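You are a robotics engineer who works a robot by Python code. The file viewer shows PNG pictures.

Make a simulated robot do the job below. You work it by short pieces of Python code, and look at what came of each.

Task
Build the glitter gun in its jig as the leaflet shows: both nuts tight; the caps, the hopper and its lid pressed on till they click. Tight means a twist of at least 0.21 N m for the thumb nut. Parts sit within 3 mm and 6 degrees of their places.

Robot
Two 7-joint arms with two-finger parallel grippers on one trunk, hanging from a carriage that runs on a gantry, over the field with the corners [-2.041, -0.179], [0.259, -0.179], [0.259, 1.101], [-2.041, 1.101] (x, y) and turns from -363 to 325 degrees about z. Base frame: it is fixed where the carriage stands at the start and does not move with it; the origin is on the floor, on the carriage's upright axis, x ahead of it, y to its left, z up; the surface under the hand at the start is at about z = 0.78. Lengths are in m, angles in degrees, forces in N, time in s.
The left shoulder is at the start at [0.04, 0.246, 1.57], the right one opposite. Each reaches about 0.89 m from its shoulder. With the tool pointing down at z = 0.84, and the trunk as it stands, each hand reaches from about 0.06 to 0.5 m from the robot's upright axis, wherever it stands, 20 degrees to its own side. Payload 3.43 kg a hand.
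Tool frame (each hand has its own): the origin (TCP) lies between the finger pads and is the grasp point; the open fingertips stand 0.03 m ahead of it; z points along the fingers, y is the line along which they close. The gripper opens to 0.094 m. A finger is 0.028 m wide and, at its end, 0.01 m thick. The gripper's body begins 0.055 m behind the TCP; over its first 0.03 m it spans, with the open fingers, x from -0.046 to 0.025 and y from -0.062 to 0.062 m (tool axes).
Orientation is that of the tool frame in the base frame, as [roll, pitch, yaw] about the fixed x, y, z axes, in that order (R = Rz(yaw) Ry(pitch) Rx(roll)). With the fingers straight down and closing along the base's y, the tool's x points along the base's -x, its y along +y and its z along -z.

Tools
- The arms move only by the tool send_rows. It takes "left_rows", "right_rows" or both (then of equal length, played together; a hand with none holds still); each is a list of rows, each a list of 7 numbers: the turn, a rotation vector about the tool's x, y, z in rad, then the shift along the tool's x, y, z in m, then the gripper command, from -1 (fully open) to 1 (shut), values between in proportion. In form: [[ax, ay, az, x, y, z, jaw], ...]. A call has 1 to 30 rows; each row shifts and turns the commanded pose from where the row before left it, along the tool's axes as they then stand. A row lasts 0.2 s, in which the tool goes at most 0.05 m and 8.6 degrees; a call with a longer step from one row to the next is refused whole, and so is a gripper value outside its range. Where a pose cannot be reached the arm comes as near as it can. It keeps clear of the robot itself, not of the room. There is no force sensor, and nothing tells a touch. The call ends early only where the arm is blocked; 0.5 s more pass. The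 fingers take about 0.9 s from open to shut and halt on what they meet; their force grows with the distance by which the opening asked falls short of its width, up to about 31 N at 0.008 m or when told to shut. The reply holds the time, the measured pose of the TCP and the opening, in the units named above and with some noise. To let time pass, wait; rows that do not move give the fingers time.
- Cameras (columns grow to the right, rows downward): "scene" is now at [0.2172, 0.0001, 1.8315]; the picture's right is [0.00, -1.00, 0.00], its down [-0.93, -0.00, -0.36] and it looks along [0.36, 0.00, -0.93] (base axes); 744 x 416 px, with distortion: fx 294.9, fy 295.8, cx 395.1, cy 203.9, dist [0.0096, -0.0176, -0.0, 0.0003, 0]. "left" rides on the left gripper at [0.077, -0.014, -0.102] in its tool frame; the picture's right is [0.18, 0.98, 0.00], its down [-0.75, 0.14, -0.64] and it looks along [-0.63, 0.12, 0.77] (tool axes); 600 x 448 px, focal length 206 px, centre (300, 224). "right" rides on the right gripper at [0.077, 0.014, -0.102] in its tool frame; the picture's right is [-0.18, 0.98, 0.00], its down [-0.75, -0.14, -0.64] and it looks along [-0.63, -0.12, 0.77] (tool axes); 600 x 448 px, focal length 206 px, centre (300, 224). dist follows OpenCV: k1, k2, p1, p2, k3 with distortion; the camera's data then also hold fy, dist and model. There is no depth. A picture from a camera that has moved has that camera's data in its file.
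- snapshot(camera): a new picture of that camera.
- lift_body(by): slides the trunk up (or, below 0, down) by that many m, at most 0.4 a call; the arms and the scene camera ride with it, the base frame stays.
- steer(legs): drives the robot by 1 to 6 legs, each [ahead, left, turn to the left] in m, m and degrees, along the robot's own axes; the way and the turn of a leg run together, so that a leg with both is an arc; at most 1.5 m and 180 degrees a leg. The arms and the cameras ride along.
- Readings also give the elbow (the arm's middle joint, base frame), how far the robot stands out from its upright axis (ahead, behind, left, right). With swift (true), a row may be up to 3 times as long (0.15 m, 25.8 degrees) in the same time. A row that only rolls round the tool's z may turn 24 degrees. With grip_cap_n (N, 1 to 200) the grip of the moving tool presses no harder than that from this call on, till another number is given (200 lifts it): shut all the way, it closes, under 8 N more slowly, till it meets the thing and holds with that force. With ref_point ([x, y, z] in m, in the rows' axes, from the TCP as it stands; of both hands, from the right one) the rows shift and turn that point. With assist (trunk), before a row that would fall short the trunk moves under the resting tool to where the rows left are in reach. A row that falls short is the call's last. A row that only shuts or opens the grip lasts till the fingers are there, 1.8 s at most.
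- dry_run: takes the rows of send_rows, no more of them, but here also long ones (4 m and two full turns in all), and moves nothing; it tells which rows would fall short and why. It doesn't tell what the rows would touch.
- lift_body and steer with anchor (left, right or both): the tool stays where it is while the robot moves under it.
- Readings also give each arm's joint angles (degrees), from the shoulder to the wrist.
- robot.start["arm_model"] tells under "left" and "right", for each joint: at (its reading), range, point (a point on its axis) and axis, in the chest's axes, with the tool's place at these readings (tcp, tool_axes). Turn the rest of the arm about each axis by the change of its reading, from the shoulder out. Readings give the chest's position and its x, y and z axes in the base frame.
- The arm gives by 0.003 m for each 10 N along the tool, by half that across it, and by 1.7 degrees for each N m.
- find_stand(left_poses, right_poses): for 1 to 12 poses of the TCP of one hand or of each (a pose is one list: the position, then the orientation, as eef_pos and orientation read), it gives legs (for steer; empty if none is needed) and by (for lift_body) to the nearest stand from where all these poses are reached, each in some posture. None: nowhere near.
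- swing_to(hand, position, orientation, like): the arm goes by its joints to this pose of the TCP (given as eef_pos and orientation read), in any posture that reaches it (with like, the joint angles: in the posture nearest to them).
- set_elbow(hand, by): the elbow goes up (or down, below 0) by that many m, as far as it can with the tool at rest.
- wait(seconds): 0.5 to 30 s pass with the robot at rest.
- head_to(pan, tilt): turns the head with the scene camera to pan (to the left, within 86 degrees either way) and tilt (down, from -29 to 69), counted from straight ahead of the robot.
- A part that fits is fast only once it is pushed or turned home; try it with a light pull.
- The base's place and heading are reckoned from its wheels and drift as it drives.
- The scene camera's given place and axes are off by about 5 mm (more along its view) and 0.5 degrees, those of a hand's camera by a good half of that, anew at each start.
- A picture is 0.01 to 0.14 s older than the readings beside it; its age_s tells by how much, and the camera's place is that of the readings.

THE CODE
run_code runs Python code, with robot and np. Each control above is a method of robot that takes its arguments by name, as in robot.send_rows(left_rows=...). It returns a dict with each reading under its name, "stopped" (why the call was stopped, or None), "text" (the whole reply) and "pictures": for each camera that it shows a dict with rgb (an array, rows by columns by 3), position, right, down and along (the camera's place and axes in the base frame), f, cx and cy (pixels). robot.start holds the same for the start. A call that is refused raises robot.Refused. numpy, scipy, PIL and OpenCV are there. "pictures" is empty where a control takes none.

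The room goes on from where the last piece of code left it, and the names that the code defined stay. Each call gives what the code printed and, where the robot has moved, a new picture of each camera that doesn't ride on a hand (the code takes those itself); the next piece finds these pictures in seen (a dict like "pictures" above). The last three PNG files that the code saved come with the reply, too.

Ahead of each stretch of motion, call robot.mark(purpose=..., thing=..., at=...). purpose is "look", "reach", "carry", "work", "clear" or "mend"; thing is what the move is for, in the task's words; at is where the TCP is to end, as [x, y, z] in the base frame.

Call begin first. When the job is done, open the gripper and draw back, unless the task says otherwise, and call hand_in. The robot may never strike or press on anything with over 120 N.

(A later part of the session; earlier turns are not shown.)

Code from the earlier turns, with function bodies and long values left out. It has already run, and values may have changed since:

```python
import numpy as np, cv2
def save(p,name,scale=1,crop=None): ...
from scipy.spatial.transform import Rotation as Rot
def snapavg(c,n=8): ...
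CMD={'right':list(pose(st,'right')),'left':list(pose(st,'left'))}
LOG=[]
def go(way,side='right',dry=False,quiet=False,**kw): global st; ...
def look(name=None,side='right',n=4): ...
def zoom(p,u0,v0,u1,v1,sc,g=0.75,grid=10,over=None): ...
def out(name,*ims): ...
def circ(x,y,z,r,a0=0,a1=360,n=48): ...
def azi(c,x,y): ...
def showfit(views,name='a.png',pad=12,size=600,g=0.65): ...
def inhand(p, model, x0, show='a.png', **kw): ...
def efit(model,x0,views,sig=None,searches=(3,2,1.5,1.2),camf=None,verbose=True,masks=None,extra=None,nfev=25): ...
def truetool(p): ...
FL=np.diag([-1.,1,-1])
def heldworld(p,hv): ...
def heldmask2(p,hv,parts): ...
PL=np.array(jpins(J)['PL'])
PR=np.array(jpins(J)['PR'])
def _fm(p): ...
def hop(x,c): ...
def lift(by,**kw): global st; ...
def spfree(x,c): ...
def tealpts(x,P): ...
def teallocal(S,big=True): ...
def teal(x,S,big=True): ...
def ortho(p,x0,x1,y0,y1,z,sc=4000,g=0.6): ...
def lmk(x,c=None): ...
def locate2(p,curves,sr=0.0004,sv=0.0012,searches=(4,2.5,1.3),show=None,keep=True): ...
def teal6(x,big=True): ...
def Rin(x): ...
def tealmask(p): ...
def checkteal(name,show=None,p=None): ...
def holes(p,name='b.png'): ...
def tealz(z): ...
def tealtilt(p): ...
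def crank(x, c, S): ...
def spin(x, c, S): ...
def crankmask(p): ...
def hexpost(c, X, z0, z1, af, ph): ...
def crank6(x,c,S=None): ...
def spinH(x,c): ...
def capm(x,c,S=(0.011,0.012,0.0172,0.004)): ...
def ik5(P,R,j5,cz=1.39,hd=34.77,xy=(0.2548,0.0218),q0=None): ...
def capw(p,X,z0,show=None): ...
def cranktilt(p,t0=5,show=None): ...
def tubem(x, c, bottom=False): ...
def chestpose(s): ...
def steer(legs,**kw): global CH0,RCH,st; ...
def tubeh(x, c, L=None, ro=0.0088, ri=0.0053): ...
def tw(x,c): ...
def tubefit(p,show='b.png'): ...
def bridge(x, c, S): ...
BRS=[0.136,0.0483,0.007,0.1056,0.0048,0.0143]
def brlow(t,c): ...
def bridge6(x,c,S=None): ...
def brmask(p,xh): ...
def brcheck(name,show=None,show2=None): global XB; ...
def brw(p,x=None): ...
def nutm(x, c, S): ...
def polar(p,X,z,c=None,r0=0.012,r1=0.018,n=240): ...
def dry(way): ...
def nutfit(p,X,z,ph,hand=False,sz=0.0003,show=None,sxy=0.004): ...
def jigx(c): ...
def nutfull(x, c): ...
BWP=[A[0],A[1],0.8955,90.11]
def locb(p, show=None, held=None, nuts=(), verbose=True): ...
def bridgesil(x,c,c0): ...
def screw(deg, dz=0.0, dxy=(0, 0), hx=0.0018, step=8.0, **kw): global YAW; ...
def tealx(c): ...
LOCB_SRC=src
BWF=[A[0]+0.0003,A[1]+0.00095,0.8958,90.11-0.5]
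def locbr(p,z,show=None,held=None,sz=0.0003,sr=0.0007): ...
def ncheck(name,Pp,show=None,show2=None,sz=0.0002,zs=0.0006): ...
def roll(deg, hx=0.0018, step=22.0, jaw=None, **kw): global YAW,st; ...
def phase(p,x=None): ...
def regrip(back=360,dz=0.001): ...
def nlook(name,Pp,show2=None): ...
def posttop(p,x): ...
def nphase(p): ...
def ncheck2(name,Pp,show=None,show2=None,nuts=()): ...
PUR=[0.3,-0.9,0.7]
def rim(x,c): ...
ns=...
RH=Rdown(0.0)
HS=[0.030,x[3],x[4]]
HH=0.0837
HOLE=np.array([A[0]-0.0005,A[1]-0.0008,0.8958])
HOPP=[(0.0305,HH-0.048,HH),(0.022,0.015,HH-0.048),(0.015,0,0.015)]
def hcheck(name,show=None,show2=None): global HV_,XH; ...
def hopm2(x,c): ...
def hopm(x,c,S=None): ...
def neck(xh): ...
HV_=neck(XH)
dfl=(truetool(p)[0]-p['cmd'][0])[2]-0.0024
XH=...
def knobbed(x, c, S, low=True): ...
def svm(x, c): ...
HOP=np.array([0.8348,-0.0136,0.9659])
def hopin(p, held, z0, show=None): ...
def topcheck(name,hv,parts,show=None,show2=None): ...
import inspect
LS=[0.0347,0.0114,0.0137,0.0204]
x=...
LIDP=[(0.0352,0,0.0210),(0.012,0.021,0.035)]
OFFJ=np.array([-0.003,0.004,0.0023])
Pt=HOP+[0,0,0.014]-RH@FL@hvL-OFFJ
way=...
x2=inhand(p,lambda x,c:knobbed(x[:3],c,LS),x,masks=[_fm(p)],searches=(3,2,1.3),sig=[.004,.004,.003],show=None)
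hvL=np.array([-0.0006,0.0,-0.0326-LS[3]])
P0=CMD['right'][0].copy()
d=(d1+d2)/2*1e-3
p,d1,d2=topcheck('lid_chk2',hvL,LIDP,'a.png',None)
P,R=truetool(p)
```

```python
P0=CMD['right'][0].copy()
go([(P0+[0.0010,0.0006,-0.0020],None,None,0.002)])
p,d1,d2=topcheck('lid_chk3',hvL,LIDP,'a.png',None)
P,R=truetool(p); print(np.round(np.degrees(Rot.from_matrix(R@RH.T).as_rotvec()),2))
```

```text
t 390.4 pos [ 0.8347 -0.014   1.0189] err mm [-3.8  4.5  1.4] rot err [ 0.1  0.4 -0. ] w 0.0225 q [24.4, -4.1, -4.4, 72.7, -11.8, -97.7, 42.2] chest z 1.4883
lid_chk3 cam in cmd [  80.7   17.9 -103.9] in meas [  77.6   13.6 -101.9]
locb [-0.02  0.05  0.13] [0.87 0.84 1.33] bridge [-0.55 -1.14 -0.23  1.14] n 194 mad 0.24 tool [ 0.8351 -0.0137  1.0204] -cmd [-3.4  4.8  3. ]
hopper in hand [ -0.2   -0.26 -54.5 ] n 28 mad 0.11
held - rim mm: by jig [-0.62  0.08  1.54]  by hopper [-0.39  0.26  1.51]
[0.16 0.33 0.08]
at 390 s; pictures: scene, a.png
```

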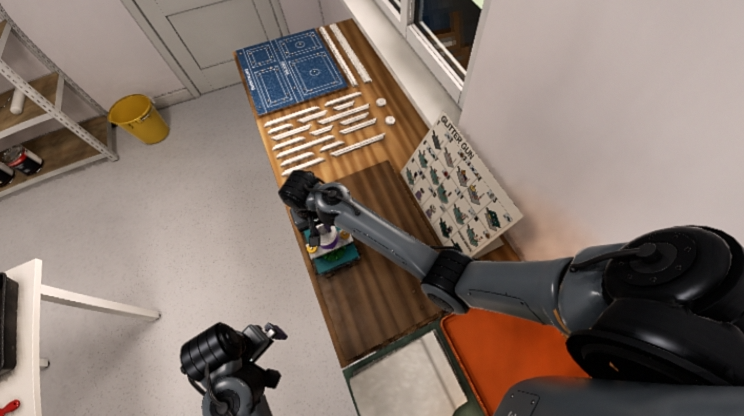

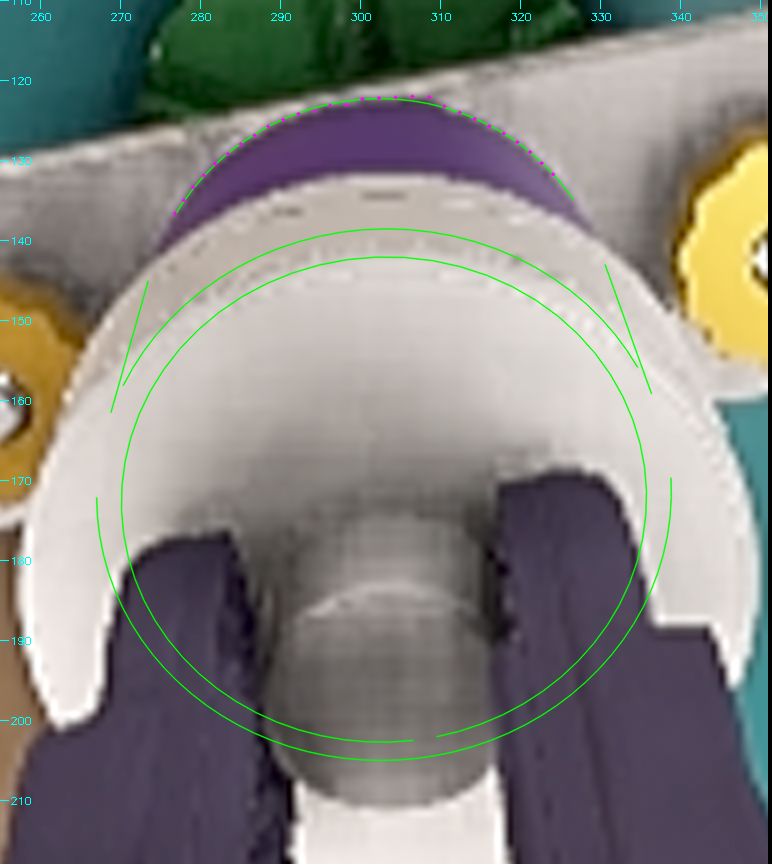

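```python
robot.mark(purpose='work',thing='hopper lid',at=[float(HOP[0]),float(HOP[1]),float(HOP[2]+0.042)])
def lidchk(name,show='a.png'):
    global hvL,xL
    p=look(name,n=8)
    xL=inhand(p,lambda x,c:knobbed(x[:3],c,LS),hvL+[0,0,LS[3]],masks=[_fm(p)],searches=(3,2,1.3),sig=[.004,.004,.003],show=None,verbose=False)
    hvL=np.array([xL[0],xL[1],xL[2]-LS[3]]); print('lid in hand',np.round(xL*1e3,2),'mad',round(efit.mad,2))
    p,d1,d2=topcheck(name,hvL,LIDP,show,None)
    P,R=truetool(p); print('tilt',np.round(np.degrees(Rot.from_matrix(R@RH.T).as_rotvec()),2),'tool-cmd z mm',round((P-CMD['right'][0])[2]*1e3,2))
    return p,d1,d2
P0=CMD['right'][0].copy()
go([(P0+[0.0003,0,-0.009],None,None,0.0025)])
p,d1,d2=lidchk('lid_in1')
```

```text
t 391.6 pos [ 0.836  -0.0142  1.0128] err mm [-2.8  4.3  4.3] rot err [ 0.1  0.4 -0. ] w 0.0225 q [24.6, -3.9, -4.6, 71.5, -11.7, -96.7, 42.3] chest z 1.4884
lid_in1 cam in cmd [  79.8   18.9 -107.1] in meas [  77.7   14.8 -102.2]
lid in hand [ -0.62   0.04 -32.52] mad 0.34
lid_in1 cam in cmd [  79.8   18.9 -107.1] in meas [  77.7   14.8 -102.2]
locb [-0.01  0.06  0.13] [ 1.08 -0.26  1.08] bridge [-0.36 -1.15 -0.35  1.04] n 198 mad 0.23 tool [ 0.8364 -0.0139  1.0144] -cmd [-2.4  4.6  5.9]
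hopper in hand [ -1.28   0.08 -48.41] n 28 mad 0.18
held - rim mm: by jig [ 0.68 -0.15 -4.45]  by hopper [ 0.64 -0.03 -4.51]
tilt [0.1  0.37 0.06] tool-cmd z mm 5.9
at 392 s; pictures: scene, a.png
```

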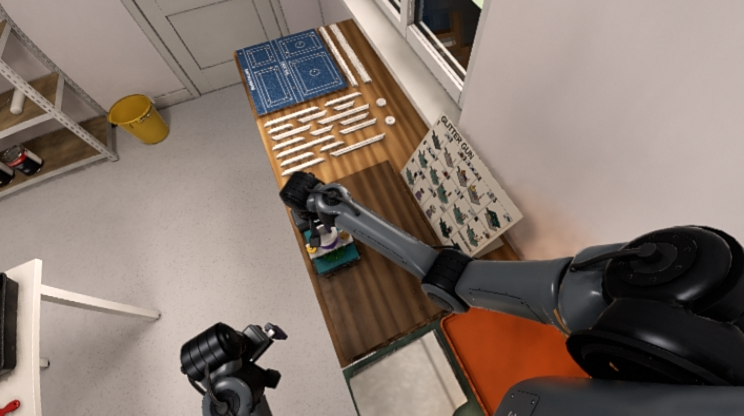

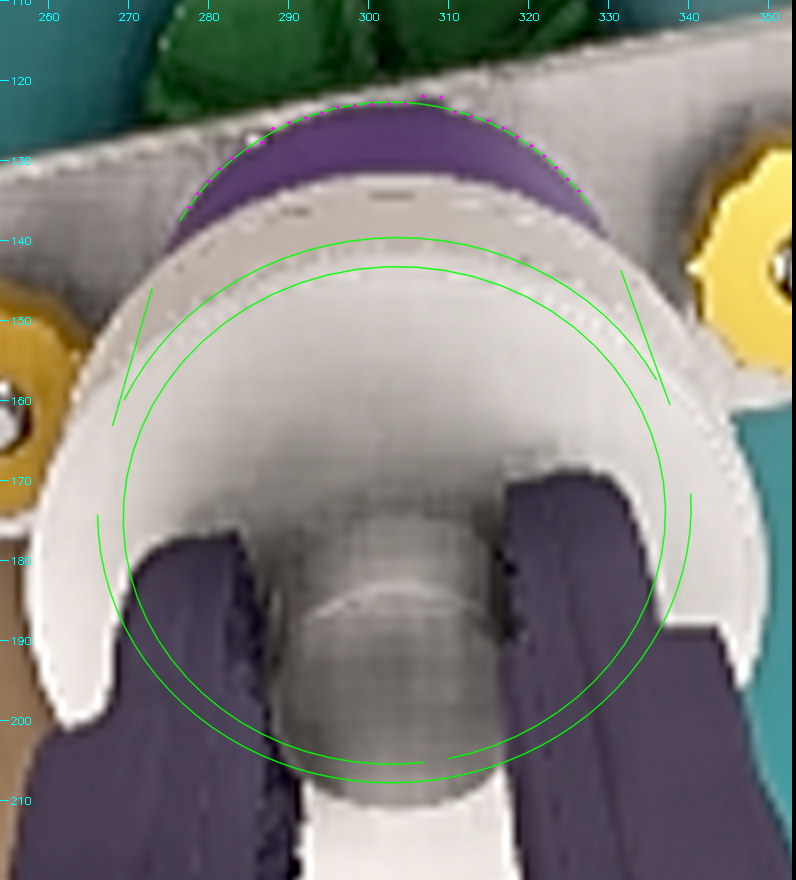

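```python
P0=CMD['right'][0].copy()
go([(P0+[-0.0003,0,-0.005],None,None,0.0017)])
p,d1,d2=lidchk('lid_in2')
```

```text
t 392.5 pos [ 0.8355 -0.0143  1.013 ] err mm [-3.   4.2  9.5] rot err [-0.   0.5  0.1] w 0.0225 q [24.8, -3.9, -4.6, 71.0, -11.6, -96.6, 42.2] chest z 1.4884
lid_in2 cam in cmd [  78.3   18.1 -111.2] in meas [  76.2   14.  -101. ]
lid in hand [ -0.62   0.03 -32.55] mad 0.34
lid_in2 cam in cmd [  78.3   18.1 -111.2] in meas [  76.2   14.  -101. ]
locb [-0.01  0.08  0.1 ] [0.98 0.82 0.62] bridge [-0.38 -1.17 -0.16  0.72] n 206 mad 0.18 tool [ 0.8372 -0.0135  1.0127] -cmd [-1.3  5.   9.3]
hopper in hand [ -1.33   0.03 -46.86] n 25 mad 0.11
held - rim mm: by jig [ 1.25  0.19 -6.11]  by hopper [ 0.65  0.01 -6.1 ]
tilt [0.07 0.57 0.18] tool-cmd z mm 9.26
at 393 s; pictures: scene, a.png
```

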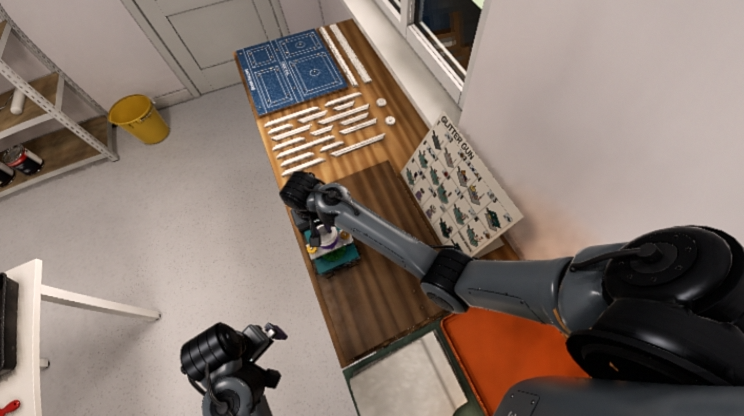

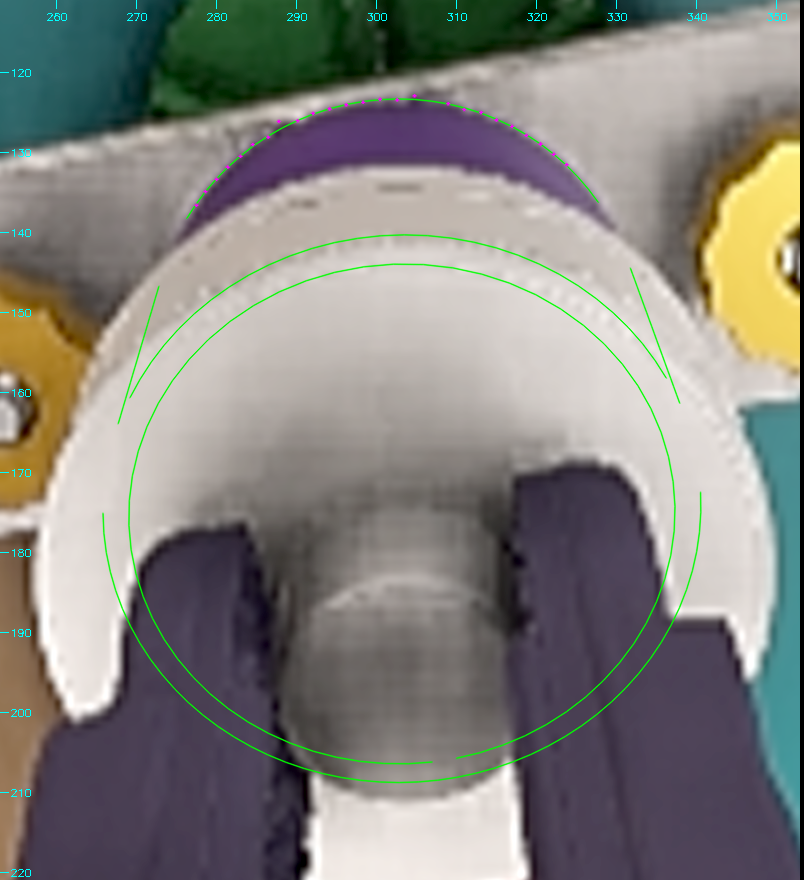

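```python
P0=CMD['right'][0].copy()
go([(P0+[-0.0004,0,-0.004],None,None,0.0014)])
p,d1,d2=lidchk('lid_in3')
```

```text
t 393.4 pos [ 0.836  -0.0143  1.013 ] err mm [-2.1  4.2 13.5] rot err [-0.   0.5  0.1] w 0.0225 q [24.8, -4.0, -4.5, 71.0, -11.6, -96.6, 42.1] chest z 1.4884
lid_in3 cam in cmd [  77.5   18.9 -114.6] in meas [  76.3   14.8 -100.4]
lid in hand [ -0.69  -0.01 -32.45] mad 0.38
lid_in3 cam in cmd [  77.5   18.9 -114.6] in meas [  76.3   14.8 -100.4]
locb [-0.01  0.06  0.11] [ 1.73 -0.46  1.49] bridge [-0.29 -1.31 -0.24  0.77] n 204 mad 0.19 tool [ 0.838  -0.0139  1.0128] -cmd [-0.1  4.6 13.3]
hopper in hand [ -1.65   0.08 -46.9 ] n 27 mad 0.13
held - rim mm: by jig [ 1.87 -0.12 -5.97]  by hopper [ 0.88 -0.07 -5.96]
tilt [0.16 0.74 0.17] tool-cmd z mm 13.3
at 393 s; pictures: scene, a.png
```

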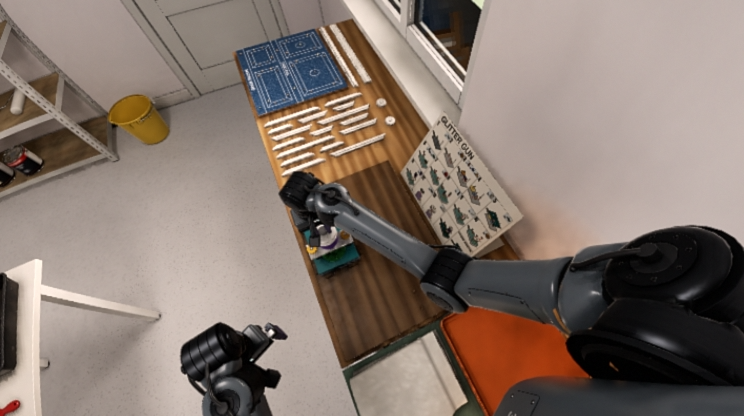

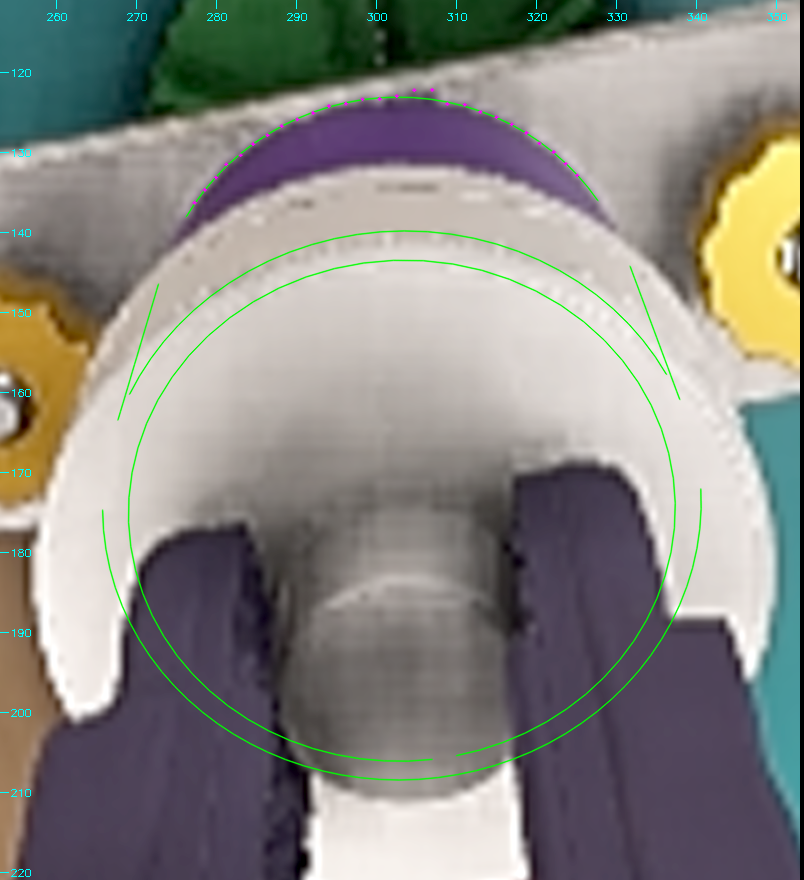

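```python
P0=CMD['right'][0].copy()
Pn=P0+[0.0,0,0.0103]
go([(Pn,None,None,0.004)])
go([(Pn,None,1.0),(Pn,None,1.0),(Pn,None,1.0),(Pn+[0,0,0.008],None,1.0,0.002)],grip_cap_n=2.5)
p=look('lid_pull',n=8)
xx=inhand(p,lambda x,c:knobbed(x[:3],c,LS),[hvL[0],hvL[1],-0.040],masks=[_fm(p)],searches=(5,3,2,1.3),sig=[.004,.004,.006],show=None)
print(np.round(xx*1e3,2)); showfit([p],'b.png',size=800,g=1.0)
hv2=np.array([xx[0],xx[1],xx[2]-LS[3]])
p,d1,d2=topcheck('lid_pull',hv2,LIDP,'a.png',None)
```

```text
t 394.1 pos [ 0.8359 -0.0153  1.0121] err mm [-2.2  3.2  2.3] rot err [ 0.3  0.1 -0.1] w 0.0225 q [24.3, -3.8, -4.7, 71.8, -11.5, -96.4, 42.2] chest z 1.488
t 395.9 pos [ 0.8334 -0.0154  1.0188] err mm [-4.7  3.1  1. ] rot err [-0.1  0.3  0.1] w 0.0233 q [24.5, -3.9, -4.8, 72.6, -11.5, -97.8, 42.2] chest z 1.4883
lid_pull cam in cmd [  81.1   18.4 -104. ] in meas [  76.9   15.3 -102.6]
fit [-0.0007  0.0001 -0.0323] n 83 / 150 mad px 0.29
[ -0.66   0.1  -32.26]
lid_pull cam in cmd [  81.1   18.4 -104. ] in meas [  76.9   15.3 -102.6]
locb [-0.01  0.05  0.09] [2.39 0.45 0.23] bridge [-0.37 -0.93 -0.23  1.34] n 186 mad 0.21 tool [ 0.8356 -0.014   1.0197] -cmd [-2.5  4.5  1.9]
hopper in hand [  0.41  -0.36 -53.6 ] n 26 mad 0.22
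held - rim mm: by jig [-0.25 -0.4   1.1 ]  by hopper [-1.07  0.46  0.95]
at 396 s; pictures: scene, b.png, a.png
```

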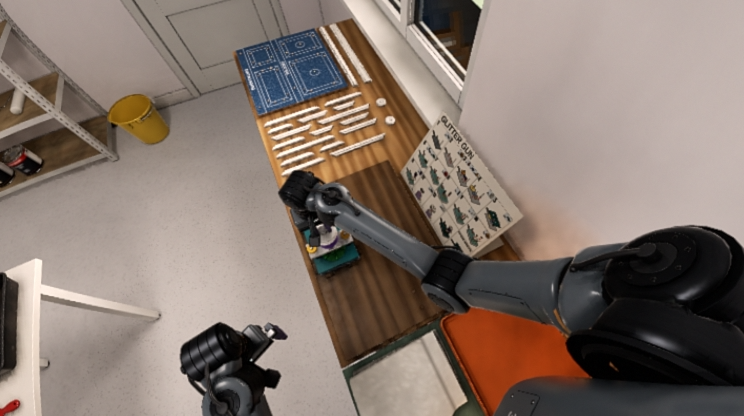

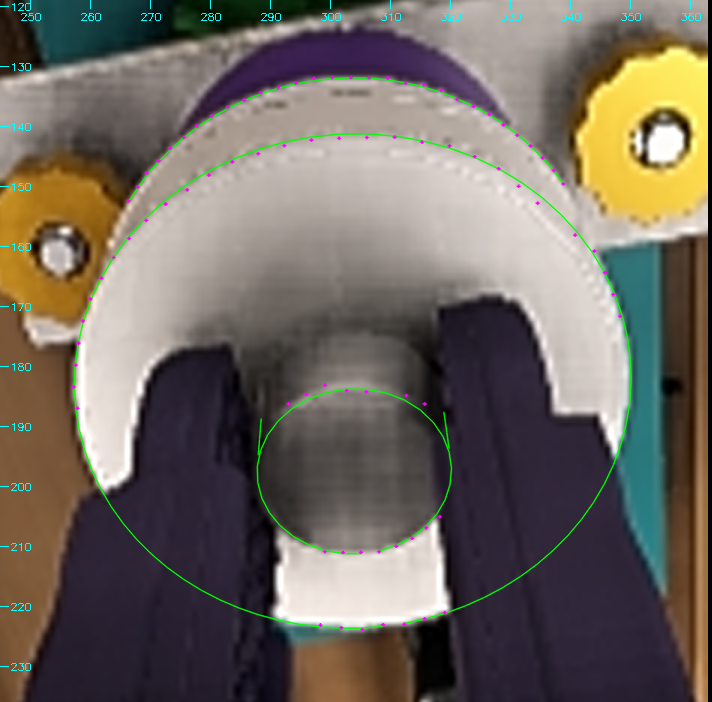

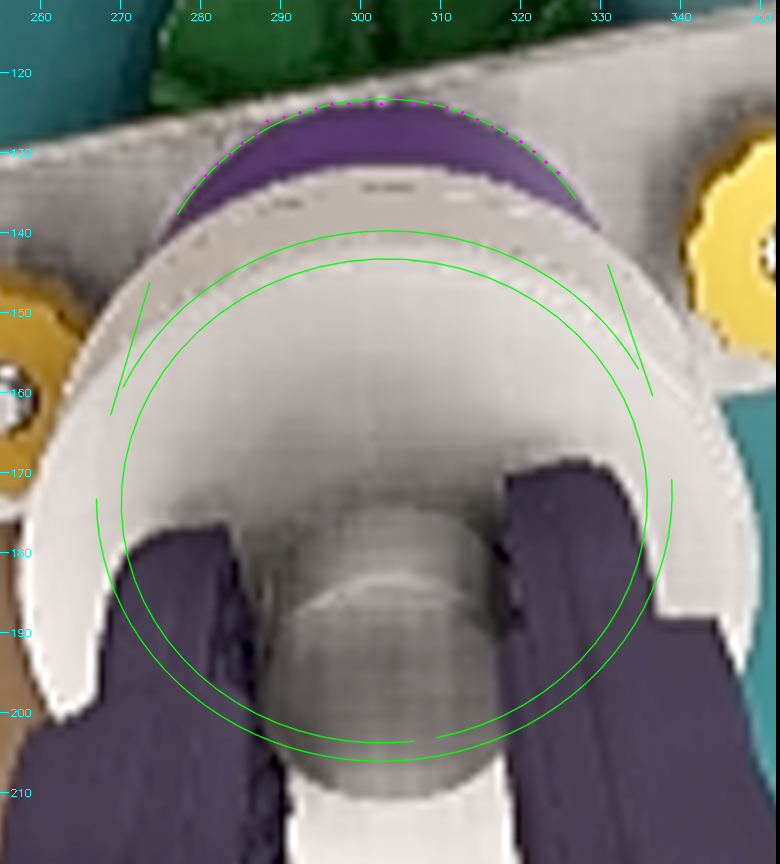

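```python
robot.mark(purpose='mend',thing='hopper lid',at=[float(HOP[0]),float(HOP[1]),float(HOP[2]+0.047)])
P0=CMD['right'][0].copy()
RL=Rot.from_rotvec(np.radians([-0.1,-0.35,0])).as_matrix()@RH
go([(P0+[0,0,0.011],RL,1.0,0.004)],grip_cap_n=200)
hvL=hv2
p,d1,d2=lidchk('lid_re0')
```

```text
t 397.1 pos [ 0.8345 -0.016   1.0315] err mm [-3.6  2.5  2.7] rot err [-0.3   0.15  0.1 ] w 0.022 q [24.4, -4.0, -5.0, 74.6, -11.4, -99.5, 42.2] chest z 1.4883
lid_re0 cam in cmd [  79.8   17.2 -104.3] in meas [  76.4   14.3 -101.4]
lid in hand [ -0.64   0.02 -32.47] mad 0.34
lid_re0 cam in cmd [  79.8   17.2 -104.3] in meas [  76.4   14.3 -101.4]
locb [-0.03  0.05  0.14] [0.76 1.24 1.3 ] bridge [-0.46 -0.99 -0.36  1.65] n 198 mad 0.25 tool [ 0.8356 -0.0145  1.0321] -cmd [-2.6  4.   3.4]
hopper in hand [ -1.76  -0.48 -66.28] n 20 mad 0.51
held - rim mm: by jig [ 0.15 -1.16 13.35]  by hopper [ 1.1   0.57 13.4 ]
tilt [-0.28 -0.04  0.11] tool-cmd z mm 3.36
at 397 s; pictures: scene, a.png
```

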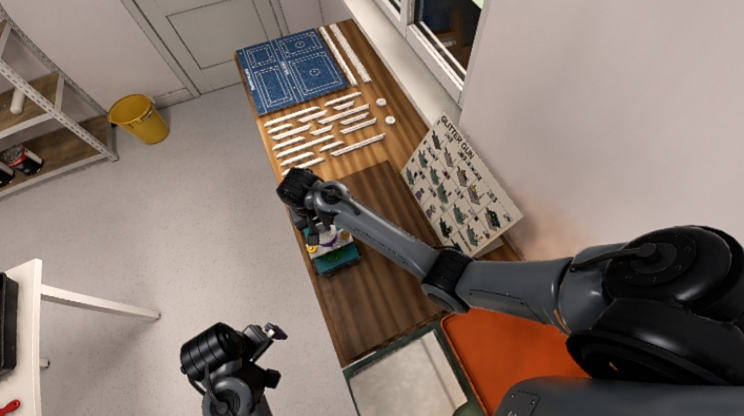

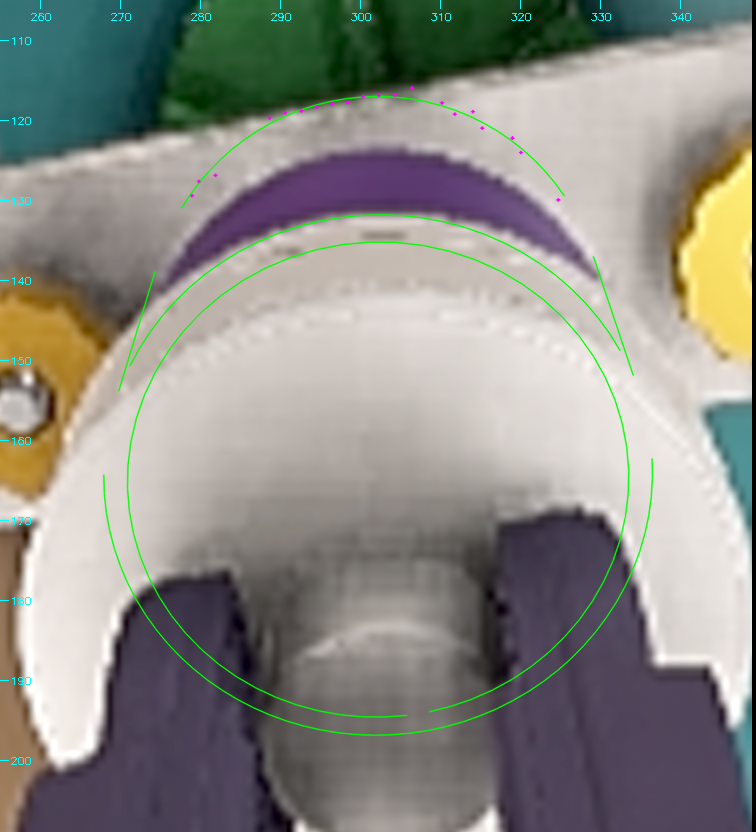

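```python
import types
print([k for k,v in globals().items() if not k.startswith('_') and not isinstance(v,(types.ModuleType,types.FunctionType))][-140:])
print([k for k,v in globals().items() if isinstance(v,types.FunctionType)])
print([ (l['name']) for l in LOG[-45:]])
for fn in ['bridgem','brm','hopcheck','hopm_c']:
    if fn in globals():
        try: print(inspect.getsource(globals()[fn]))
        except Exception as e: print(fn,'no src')
sc=snapavg('scene',8)
out('b.png',zoom(sc,285,185,375,280,9,0.8))
save(p,'a.png',2)
```

```text
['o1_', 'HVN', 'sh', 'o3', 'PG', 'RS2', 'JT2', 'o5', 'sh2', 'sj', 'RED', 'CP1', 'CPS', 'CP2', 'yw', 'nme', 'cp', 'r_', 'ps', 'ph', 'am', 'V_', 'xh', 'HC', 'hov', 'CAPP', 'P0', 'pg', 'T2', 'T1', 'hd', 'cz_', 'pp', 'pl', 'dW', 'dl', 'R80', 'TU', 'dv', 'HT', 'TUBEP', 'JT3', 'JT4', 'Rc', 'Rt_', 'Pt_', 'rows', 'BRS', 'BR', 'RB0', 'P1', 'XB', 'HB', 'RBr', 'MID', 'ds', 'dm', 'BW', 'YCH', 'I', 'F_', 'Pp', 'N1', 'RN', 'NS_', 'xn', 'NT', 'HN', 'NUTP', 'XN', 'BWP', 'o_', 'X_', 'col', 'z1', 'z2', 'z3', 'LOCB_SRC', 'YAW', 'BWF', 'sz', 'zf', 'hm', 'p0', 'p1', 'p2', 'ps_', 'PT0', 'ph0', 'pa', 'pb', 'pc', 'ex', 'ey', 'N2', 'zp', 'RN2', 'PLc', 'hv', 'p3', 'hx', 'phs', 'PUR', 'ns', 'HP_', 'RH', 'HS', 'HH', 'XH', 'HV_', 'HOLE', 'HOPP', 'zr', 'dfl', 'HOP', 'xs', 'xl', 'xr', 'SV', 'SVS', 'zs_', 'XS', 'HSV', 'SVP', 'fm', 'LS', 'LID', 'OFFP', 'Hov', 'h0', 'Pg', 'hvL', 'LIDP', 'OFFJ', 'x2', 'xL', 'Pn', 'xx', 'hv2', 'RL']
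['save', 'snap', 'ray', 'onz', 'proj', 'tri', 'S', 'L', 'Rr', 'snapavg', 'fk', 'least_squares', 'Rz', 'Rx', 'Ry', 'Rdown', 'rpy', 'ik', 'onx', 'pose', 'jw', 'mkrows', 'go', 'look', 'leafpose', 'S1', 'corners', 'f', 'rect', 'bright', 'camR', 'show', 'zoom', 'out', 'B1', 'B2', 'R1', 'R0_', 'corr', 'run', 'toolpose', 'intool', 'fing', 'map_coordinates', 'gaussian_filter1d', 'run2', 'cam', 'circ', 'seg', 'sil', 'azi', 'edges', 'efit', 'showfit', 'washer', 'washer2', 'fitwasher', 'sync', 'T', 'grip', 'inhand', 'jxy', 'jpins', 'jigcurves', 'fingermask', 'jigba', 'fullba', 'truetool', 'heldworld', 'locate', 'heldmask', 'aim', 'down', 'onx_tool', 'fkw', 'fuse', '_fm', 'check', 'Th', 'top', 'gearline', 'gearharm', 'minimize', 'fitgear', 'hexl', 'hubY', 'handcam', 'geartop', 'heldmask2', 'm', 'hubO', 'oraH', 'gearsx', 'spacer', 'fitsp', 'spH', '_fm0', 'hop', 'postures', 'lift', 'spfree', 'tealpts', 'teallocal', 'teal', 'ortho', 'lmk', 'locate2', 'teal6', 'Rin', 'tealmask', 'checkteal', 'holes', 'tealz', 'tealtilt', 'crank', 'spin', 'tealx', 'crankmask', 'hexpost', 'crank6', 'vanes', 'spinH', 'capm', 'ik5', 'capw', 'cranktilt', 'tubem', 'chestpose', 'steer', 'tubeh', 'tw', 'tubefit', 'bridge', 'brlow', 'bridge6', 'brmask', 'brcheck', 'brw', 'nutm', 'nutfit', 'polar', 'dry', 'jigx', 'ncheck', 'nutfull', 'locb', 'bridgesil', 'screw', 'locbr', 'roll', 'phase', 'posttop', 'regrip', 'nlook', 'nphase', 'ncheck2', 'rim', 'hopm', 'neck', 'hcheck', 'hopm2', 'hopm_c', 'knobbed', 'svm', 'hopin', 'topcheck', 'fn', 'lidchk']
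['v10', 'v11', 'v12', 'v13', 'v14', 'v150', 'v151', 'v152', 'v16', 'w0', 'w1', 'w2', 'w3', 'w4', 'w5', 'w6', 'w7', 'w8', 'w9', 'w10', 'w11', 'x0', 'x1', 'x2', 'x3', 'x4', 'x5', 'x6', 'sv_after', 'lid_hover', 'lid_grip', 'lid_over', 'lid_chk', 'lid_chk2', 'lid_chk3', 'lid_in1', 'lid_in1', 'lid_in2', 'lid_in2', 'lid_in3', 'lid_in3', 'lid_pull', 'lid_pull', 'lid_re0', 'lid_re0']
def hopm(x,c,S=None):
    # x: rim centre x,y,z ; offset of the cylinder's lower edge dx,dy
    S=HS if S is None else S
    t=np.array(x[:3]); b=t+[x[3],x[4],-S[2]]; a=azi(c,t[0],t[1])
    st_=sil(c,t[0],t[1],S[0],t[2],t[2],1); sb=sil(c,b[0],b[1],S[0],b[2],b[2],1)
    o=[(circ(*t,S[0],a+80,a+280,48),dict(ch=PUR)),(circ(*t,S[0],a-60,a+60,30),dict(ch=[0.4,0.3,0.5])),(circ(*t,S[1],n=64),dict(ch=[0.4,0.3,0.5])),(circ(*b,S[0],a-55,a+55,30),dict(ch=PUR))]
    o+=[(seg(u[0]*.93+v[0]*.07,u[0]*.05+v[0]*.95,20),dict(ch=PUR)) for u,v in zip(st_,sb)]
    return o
at 397 s; pictures: b.png, a.png
```

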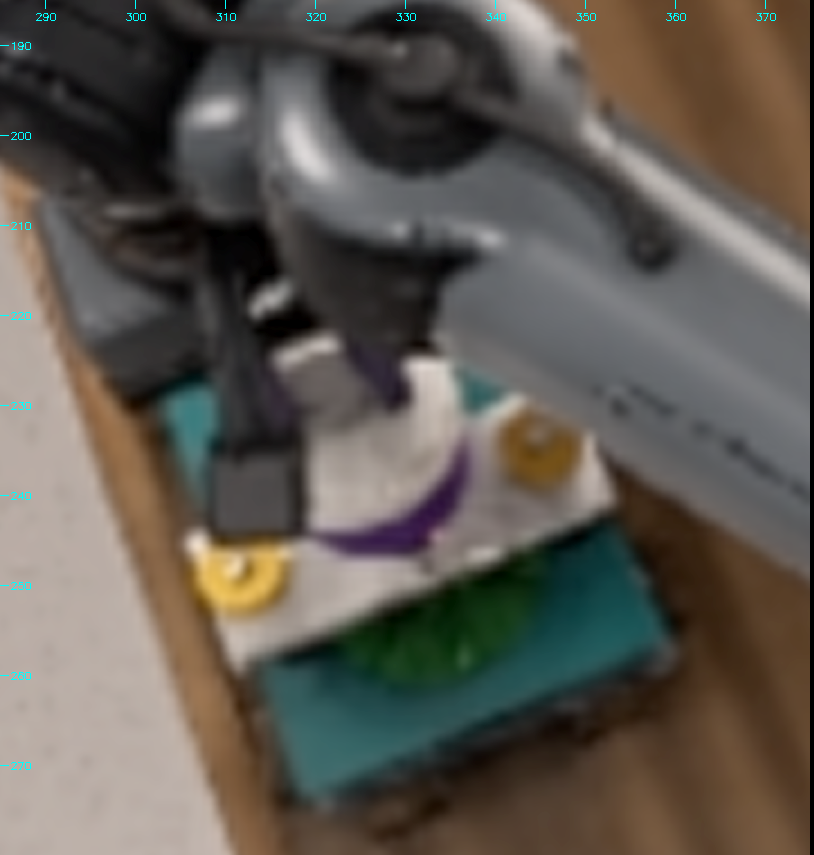

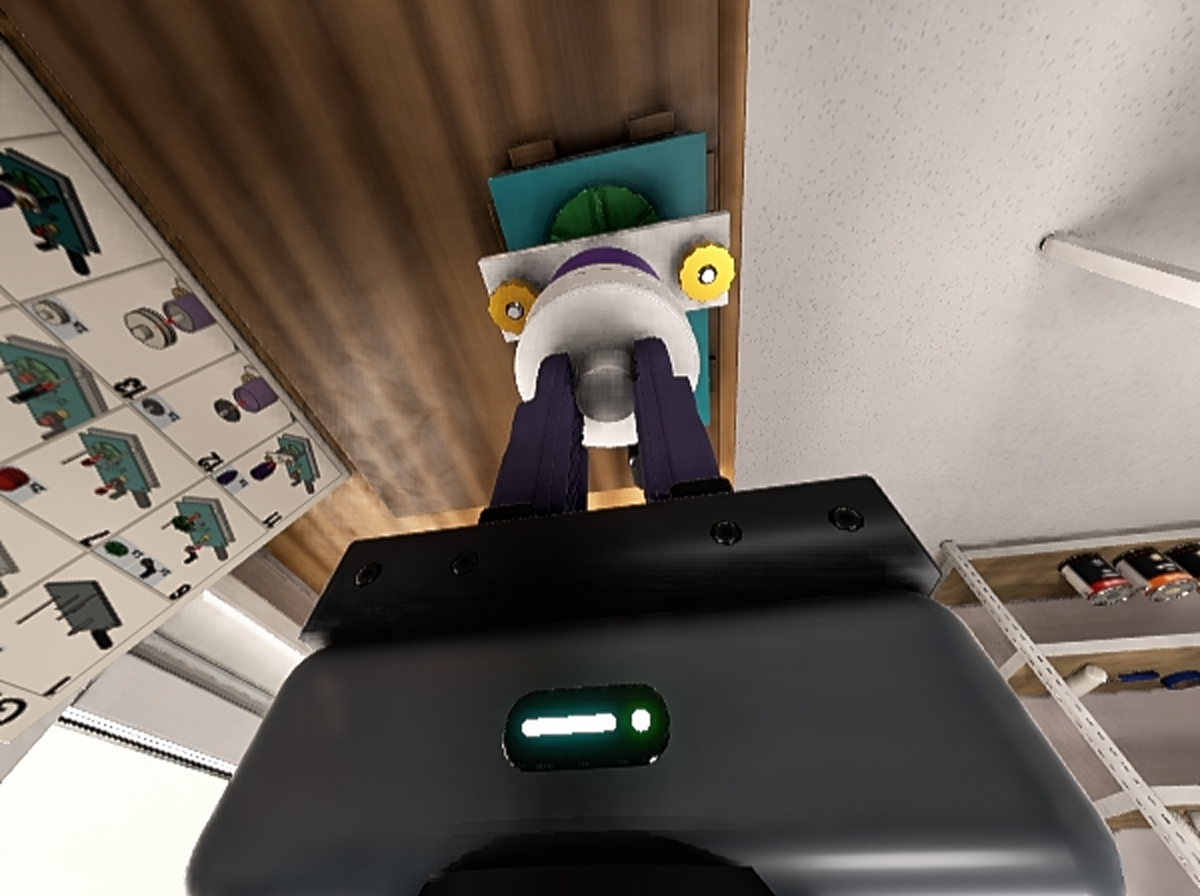

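```python
print(LOCB_SRC)
print('HOLE',HOLE,'XH',XH,'HV_',HV_,'ns',ns,'BWF',BWF,'BRS',BRS,'dfl',dfl)
for l in LOG[-37:-17]:
    if l['name'][0] in 'wx':
        P,R=truetool(l); print(l['name'],'cmd',np.round(l['cmd'][0],4),'true-cmd',np.round((P-l['cmd'][0])*1e3,1),'meas-cmd',np.round((l['meas'][0]-l['cmd'][0])*1e3,1),'w',l['w'])
def lowedge(x,c):
    a=azi(c,x[0],x[1]); return [(circ(x[0],x[1],x[2],HS[0],a-58,a+58,40),dict(ch=PUR))]
for l in LOG[-12:]:
    if l['name'] in('lid_in2','lid_in3','lid_pull','lid_re0'):
        held=heldmask2(l,hvL,LIDP)
        xe=inhand(l,lowedge,[-0.0008,0,-0.0949],masks=[_fm(l)|held],searches=(3,2,1.3),sig=[.003,.003,.0001],show=None,verbose=False)
        print(l['name'],np.round(xe*1e3,2),efit.n,round(efit.mad,2))
showfit([l],'a.png',size=900,g=0.8)
```

```text
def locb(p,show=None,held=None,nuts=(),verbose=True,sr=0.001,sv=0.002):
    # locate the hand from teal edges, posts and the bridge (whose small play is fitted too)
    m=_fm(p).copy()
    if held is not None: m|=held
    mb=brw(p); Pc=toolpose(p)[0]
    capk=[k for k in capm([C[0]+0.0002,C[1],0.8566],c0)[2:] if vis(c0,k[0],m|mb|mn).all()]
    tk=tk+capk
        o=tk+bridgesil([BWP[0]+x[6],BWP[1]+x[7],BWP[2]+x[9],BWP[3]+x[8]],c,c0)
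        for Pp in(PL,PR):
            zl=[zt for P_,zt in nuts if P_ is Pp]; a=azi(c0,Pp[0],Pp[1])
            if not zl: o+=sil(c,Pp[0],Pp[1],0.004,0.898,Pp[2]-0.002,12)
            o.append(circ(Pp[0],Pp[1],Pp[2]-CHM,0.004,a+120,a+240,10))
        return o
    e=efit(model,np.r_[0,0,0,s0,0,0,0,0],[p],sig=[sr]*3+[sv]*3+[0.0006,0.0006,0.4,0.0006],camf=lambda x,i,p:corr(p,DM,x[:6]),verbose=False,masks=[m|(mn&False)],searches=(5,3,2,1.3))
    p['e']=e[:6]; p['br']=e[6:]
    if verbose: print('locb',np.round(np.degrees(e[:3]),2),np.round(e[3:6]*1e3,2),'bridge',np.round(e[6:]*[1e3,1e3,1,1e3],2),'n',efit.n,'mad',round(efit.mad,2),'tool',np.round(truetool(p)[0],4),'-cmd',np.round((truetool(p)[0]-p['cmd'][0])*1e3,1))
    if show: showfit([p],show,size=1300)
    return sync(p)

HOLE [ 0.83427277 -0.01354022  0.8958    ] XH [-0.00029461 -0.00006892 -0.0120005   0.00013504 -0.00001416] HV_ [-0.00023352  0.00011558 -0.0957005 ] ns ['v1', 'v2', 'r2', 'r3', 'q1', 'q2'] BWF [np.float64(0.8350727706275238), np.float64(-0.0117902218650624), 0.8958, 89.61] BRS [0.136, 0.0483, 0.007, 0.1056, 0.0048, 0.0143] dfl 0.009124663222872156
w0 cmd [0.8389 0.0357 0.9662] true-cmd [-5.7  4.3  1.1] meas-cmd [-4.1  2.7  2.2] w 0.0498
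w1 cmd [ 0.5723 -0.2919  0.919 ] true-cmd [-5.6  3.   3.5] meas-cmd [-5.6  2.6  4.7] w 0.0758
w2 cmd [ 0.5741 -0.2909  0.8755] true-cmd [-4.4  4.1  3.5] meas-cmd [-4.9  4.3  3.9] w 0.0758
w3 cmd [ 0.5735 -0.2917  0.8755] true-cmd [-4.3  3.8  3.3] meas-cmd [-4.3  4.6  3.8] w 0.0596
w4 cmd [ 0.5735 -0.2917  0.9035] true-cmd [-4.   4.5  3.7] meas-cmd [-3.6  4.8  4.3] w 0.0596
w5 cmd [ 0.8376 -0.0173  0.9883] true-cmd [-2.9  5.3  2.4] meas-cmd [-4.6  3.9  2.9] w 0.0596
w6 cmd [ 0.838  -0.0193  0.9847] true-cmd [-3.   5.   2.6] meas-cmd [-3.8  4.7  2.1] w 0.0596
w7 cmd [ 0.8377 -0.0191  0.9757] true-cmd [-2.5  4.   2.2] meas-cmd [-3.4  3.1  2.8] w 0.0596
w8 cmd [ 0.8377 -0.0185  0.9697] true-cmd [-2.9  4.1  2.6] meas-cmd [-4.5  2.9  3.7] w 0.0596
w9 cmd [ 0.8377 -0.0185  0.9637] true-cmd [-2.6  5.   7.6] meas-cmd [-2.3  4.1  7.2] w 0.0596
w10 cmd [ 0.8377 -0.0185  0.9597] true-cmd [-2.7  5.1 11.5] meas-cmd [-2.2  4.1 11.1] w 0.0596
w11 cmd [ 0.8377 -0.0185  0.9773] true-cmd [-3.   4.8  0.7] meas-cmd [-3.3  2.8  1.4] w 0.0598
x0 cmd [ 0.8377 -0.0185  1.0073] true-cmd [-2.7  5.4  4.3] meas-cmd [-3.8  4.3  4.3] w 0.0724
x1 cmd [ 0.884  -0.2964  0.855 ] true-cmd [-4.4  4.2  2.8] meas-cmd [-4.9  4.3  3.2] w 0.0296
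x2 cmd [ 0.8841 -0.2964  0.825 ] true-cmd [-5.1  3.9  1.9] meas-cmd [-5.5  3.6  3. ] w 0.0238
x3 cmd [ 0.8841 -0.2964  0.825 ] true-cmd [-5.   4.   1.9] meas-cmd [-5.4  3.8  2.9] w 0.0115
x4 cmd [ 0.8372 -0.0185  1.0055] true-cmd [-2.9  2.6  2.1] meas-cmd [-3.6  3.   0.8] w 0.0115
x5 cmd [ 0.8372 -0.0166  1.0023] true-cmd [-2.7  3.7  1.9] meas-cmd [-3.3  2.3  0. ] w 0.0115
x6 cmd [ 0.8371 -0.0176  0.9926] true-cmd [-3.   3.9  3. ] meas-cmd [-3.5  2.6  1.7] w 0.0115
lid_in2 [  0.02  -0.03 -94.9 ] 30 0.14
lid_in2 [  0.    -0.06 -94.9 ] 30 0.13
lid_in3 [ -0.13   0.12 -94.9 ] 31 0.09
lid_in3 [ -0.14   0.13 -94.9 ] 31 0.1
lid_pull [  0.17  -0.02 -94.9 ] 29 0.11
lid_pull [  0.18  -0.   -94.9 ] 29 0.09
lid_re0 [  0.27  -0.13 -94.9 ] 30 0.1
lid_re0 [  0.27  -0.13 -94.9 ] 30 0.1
at 397 s; pictures: a.png
```

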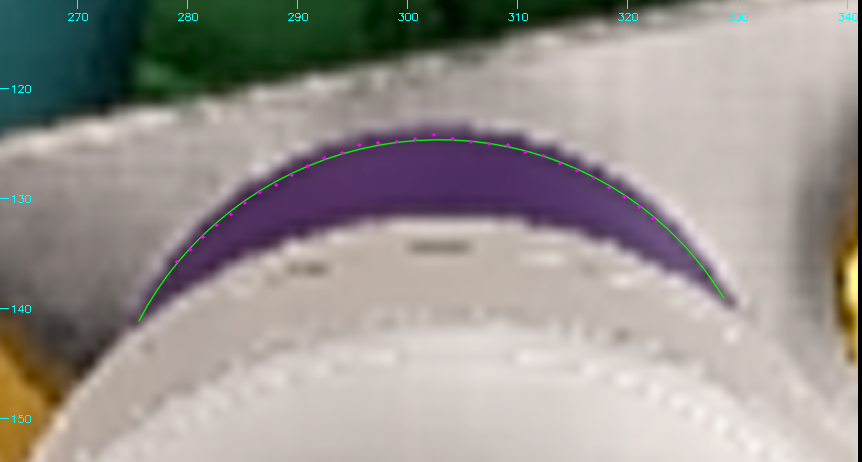

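```python
def lowedge(x,c):
    a=azi(c,x[0],x[1]); return [circ(x[0],x[1],x[2],HS[0],a-58,a+58,40)]
XE=np.array([-0.0006,0,-0.0946])
def asmchk(name,show=None,p=None):
    global xL,XE
    p=p or look(name,n=8)
    xL=inhand(p,lambda x,c:knobbed(x[:3],c,LS),xL,masks=[_fm(p)],searches=(4,3,2,1.3),sig=[.004,.004,.004],show=None,verbose=False)
    hl=np.array([xL[0],xL[1],xL[2]-LS[3]]); zr=hl[2]+0.006
    XE=inhand(p,lowedge,[XE[0],XE[1],zr-HS[2]],masks=[_fm(p)|heldmask2(p,hl,LIDP)],searches=(3,2,1.3),sig=[.003,.003,.0001],show=None,verbose=False)
    if show: showfit([p],show,size=900,g=0.8)
    nk=np.array([XE[0],XE[1],zr-HH]); nk[:2]+=0.5*(XE[:2]-xL[:2])*(HH-HS[2])/(xL[2]-XE[2])
    locb(p,None,held=heldmask2(p,hl,LIDP)|heldmask2(p,nk,HOPP),nuts=[(PR,0.912),(PL,0.912)],sr=0.0007)
    hole=np.array([BWP[0]+p['br'][0],BWP[1]+p['br'][1],0.8958]); P,R=truetool(p)
    d=(heldworld(p,nk)-hole)*1e3
    print('lid in hand',np.round(xL*1e3,2),'edge',np.round(XE*1e3,2),'neck-hole',np.round(d,2),'hole',np.round(hole,4),'rim z',round(heldworld(p,[0,0,zr])[2],4),'tilt',np.round(np.degrees(Rot.from_matrix(R@RH.T).as_rotvec()),2),'give',round((P-p['cmd'][0])[2]*1e3,2))
    return p,d,nk
for l in [LOG[-9],LOG[-7],LOG[-5],LOG[-3]]:
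    print(l['name']); asmchk('',None,p=l)
p,d,nk=asmchk('asm0','a.png')
```

```text
lid_in1
locb [-0.01  0.06  0.13] [ 1.08 -0.27  1.06] bridge [-0.34 -1.16 -0.35  1.02] n 194 mad 0.23 tool [ 0.8364 -0.0139  1.0143] -cmd [-2.4  4.6  5.9]
lid in hand [ -0.61   0.04 -32.51] edge [ -1.31   0.04 -94.93] neck-hole [ -0.35   0.27 -12.06] hole [ 0.8344 -0.0139  0.8958] rim z 0.9674 tilt [0.1  0.37 0.06] give 5.88
lid_in2
locb [-0.01  0.08  0.1 ] [0.98 0.82 0.62] bridge [-0.38 -1.17 -0.16  0.72] n 203 mad 0.19 tool [ 0.8372 -0.0135  1.0127] -cmd [-1.3  5.   9.3]
lid in hand [ -0.62   0.03 -32.55] edge [ -0.85  -0.05 -94.97] neck-hole [  0.58   0.49 -13.71] hole [ 0.8344 -0.0139  0.8958] rim z 0.9658 tilt [0.07 0.57 0.18] give 9.26
lid_in3
locb [-0.01  0.06  0.11] [ 1.73 -0.46  1.49] bridge [-0.27 -1.32 -0.24  0.76] n 201 mad 0.2 tool [ 0.838  -0.0139  1.0128] -cmd [-0.1  4.6 13.3]
lid in hand [ -0.7   -0.01 -32.44] edge [ -1.05  -0.03 -94.86] neck-hole [  0.71   0.52 -13.55] hole [ 0.8345 -0.0141  0.8958] rim z 0.9659 tilt [0.16 0.74 0.17] give 13.3
lid_pull
locb [-0.01  0.05  0.09] [2.38 0.46 0.24] bridge [-0.34 -0.91 -0.23  1.3 ] n 194 mad 0.21 tool [ 0.8356 -0.014   1.0197] -cmd [-2.5  4.5  1.9]
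lid in hand [ -0.66   0.1  -32.27] edge [ -0.74   0.02 -94.69] neck-hole [-0.59 -0.65 -6.49] hole [ 0.8344 -0.0137  0.8958] rim z 0.973 tilt [-0.15  0.45  0.18] give 1.91
asm0 cam in cmd [  79.8   17.2 -104.3] in meas [  76.4   14.3 -101.4]
locb [-0.03  0.05  0.14] [0.76 1.24 1.3 ] bridge [-0.45 -0.99 -0.35  1.64] n 205 mad 0.25 tool [ 0.8356 -0.0145  1.0321] -cmd [-2.6  4.   3.4]
lid in hand [ -0.64   0.02 -32.47] edge [ -0.68  -0.   -94.89] neck-hole [ 0.64 -1.44  5.75] hole [ 0.8343 -0.0137  0.8958] rim z 0.9853 tilt [-0.28 -0.04  0.11] give 3.36
at 397 s; pictures: a.png
```

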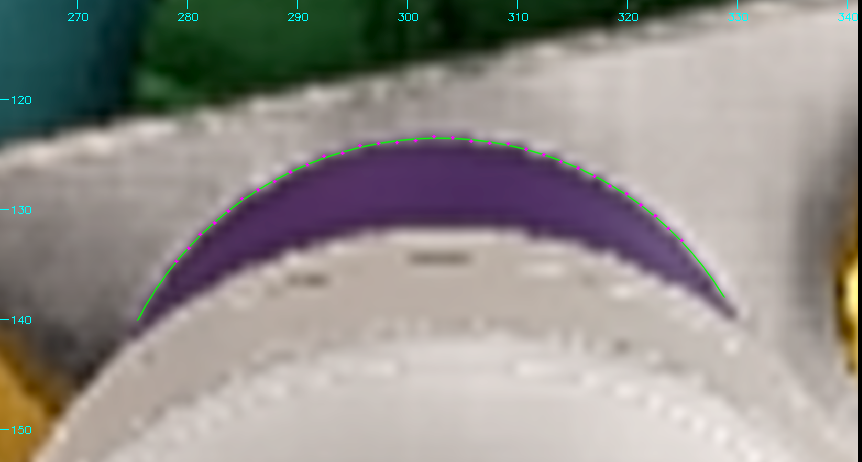

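```python
robot.mark(purpose='mend',thing='hopper',at=[float(HOP[0]),float(HOP[1]),float(HOP[2]+0.047)])
P0=CMD['right'][0].copy()
go([(P0+[-0.0002,0.0006,-0.0040],None,None,0.002)])
p,d,nk=asmchk('asm1')
```

```text
t 398.0 pos [ 0.8339 -0.0139  1.0272] err mm [-4.   4.   2.4] rot err [-0.3   0.25  0.1 ] w 0.022 q [24.4, -3.9, -5.2, 73.9, -11.3, -98.8, 42.4] chest z 1.4883
asm1 cam in cmd [  81.1   18.6 -102.9] in meas [  77.5   14.2 -100.1]
locb [-0.01  0.05  0.13] [ 2.03 -0.18  2.48] bridge [-0.42 -1.16 -0.32  1.07] n 196 mad 0.24 tool [ 0.8353 -0.0139  1.0279] -cmd [-2.6  4.   3.1]
lid in hand [ -0.62   0.   -32.48] edge [ -0.69   0.01 -94.9 ] neck-hole [ 0.28 -0.54  1.49] hole [ 0.8344 -0.0139  0.8958] rim z 0.981 tilt [-0.25 -0.02  0.11] give 3.11
at 398 s; pictures: scene
```

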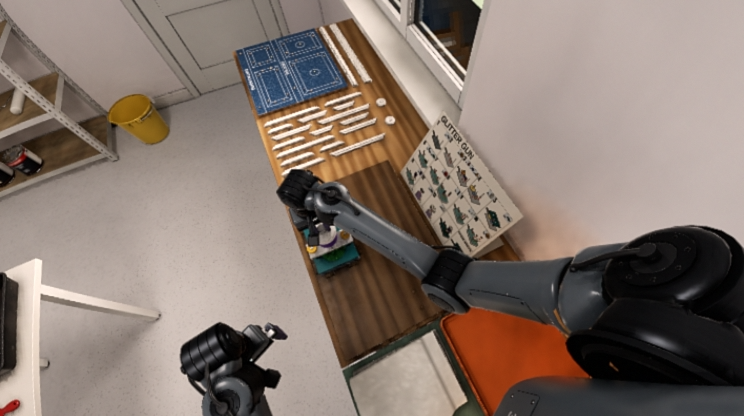

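```python
P0=CMD['right'][0].copy()
go([(P0+[-0.0001,0.0004,-0.002],None,None,0.002),(P0+[-0.0001,0.0004,-0.0115],None,None,0.0025)])
p,d,nk=asmchk('asm2')
```

```text
t 399.5 pos [ 0.8342 -0.0142  1.0155] err mm [-3.6  3.3  2.2] rot err [-0.3   0.25  0.1 ] w 0.022 q [24.5, -3.7, -5.6, 72.0, -11.1, -96.9, 42.4] chest z 1.4883
asm2 cam in cmd [  79.7   19.  -104.5] in meas [  76.5   15.3 -101.9]
locb [-0.01  0.05  0.11] [ 0.94 -0.79  0.61] bridge [-0.46 -1.19 -0.28  1.47] n 193 mad 0.18 tool [ 0.8355 -0.0134  1.0161] -cmd [-2.3  4.   2.8]
lid in hand [ -0.6    0.   -32.54] edge [ -0.73  -0.01 -94.96] neck-hole [  0.5    0.17 -10.36] hole [ 0.8343 -0.0139  0.8958] rim z 0.9691 tilt [-0.14 -0.03  0.16] give 2.81
at 400 s; pictures: scene
```

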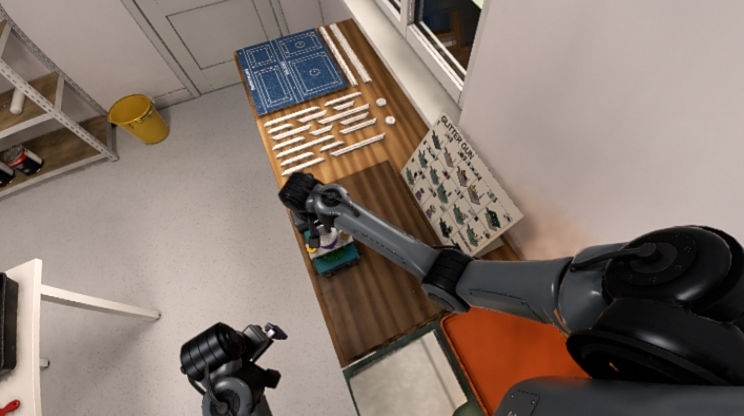

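```python
robot.mark(purpose='work',thing='hopper',at=[float(HOP[0]),float(HOP[1]),float(HOP[2]+0.047)])
P0=CMD['right'][0].copy()
go([(P0+[-0.0005,0,-0.004],None,None,0.0014)])
p,d,nk=asmchk('asm3')
```

```text
t 400.4 pos [ 0.8339 -0.014   1.0147] err mm [-3.4  3.5  5.4] rot err [-0.3   0.25 -0.  ] w 0.022 q [24.5, -3.6, -5.6, 71.7, -11.1, -96.6, 42.4] chest z 1.4884
asm3 cam in cmd [  79.2   18.7 -105.8] in meas [  76.2   14.7 -100. ]
locb [-0.02  0.05  0.12] [0.83 0.31 1.37] bridge [-0.32 -1.22 -0.23  1.23] n 194 mad 0.22 tool [ 0.8354 -0.0129  1.0142] -cmd [-1.9  4.6  4.9]
lid in hand [ -0.6    0.02 -32.51] edge [ -0.7    0.03 -94.93] neck-hole [  0.28   0.52 -12.23] hole [ 0.8345 -0.014   0.8958] rim z 0.9673 tilt [-0.27 -0.03  0.16] give 4.91
at 400 s; pictures: scene
```

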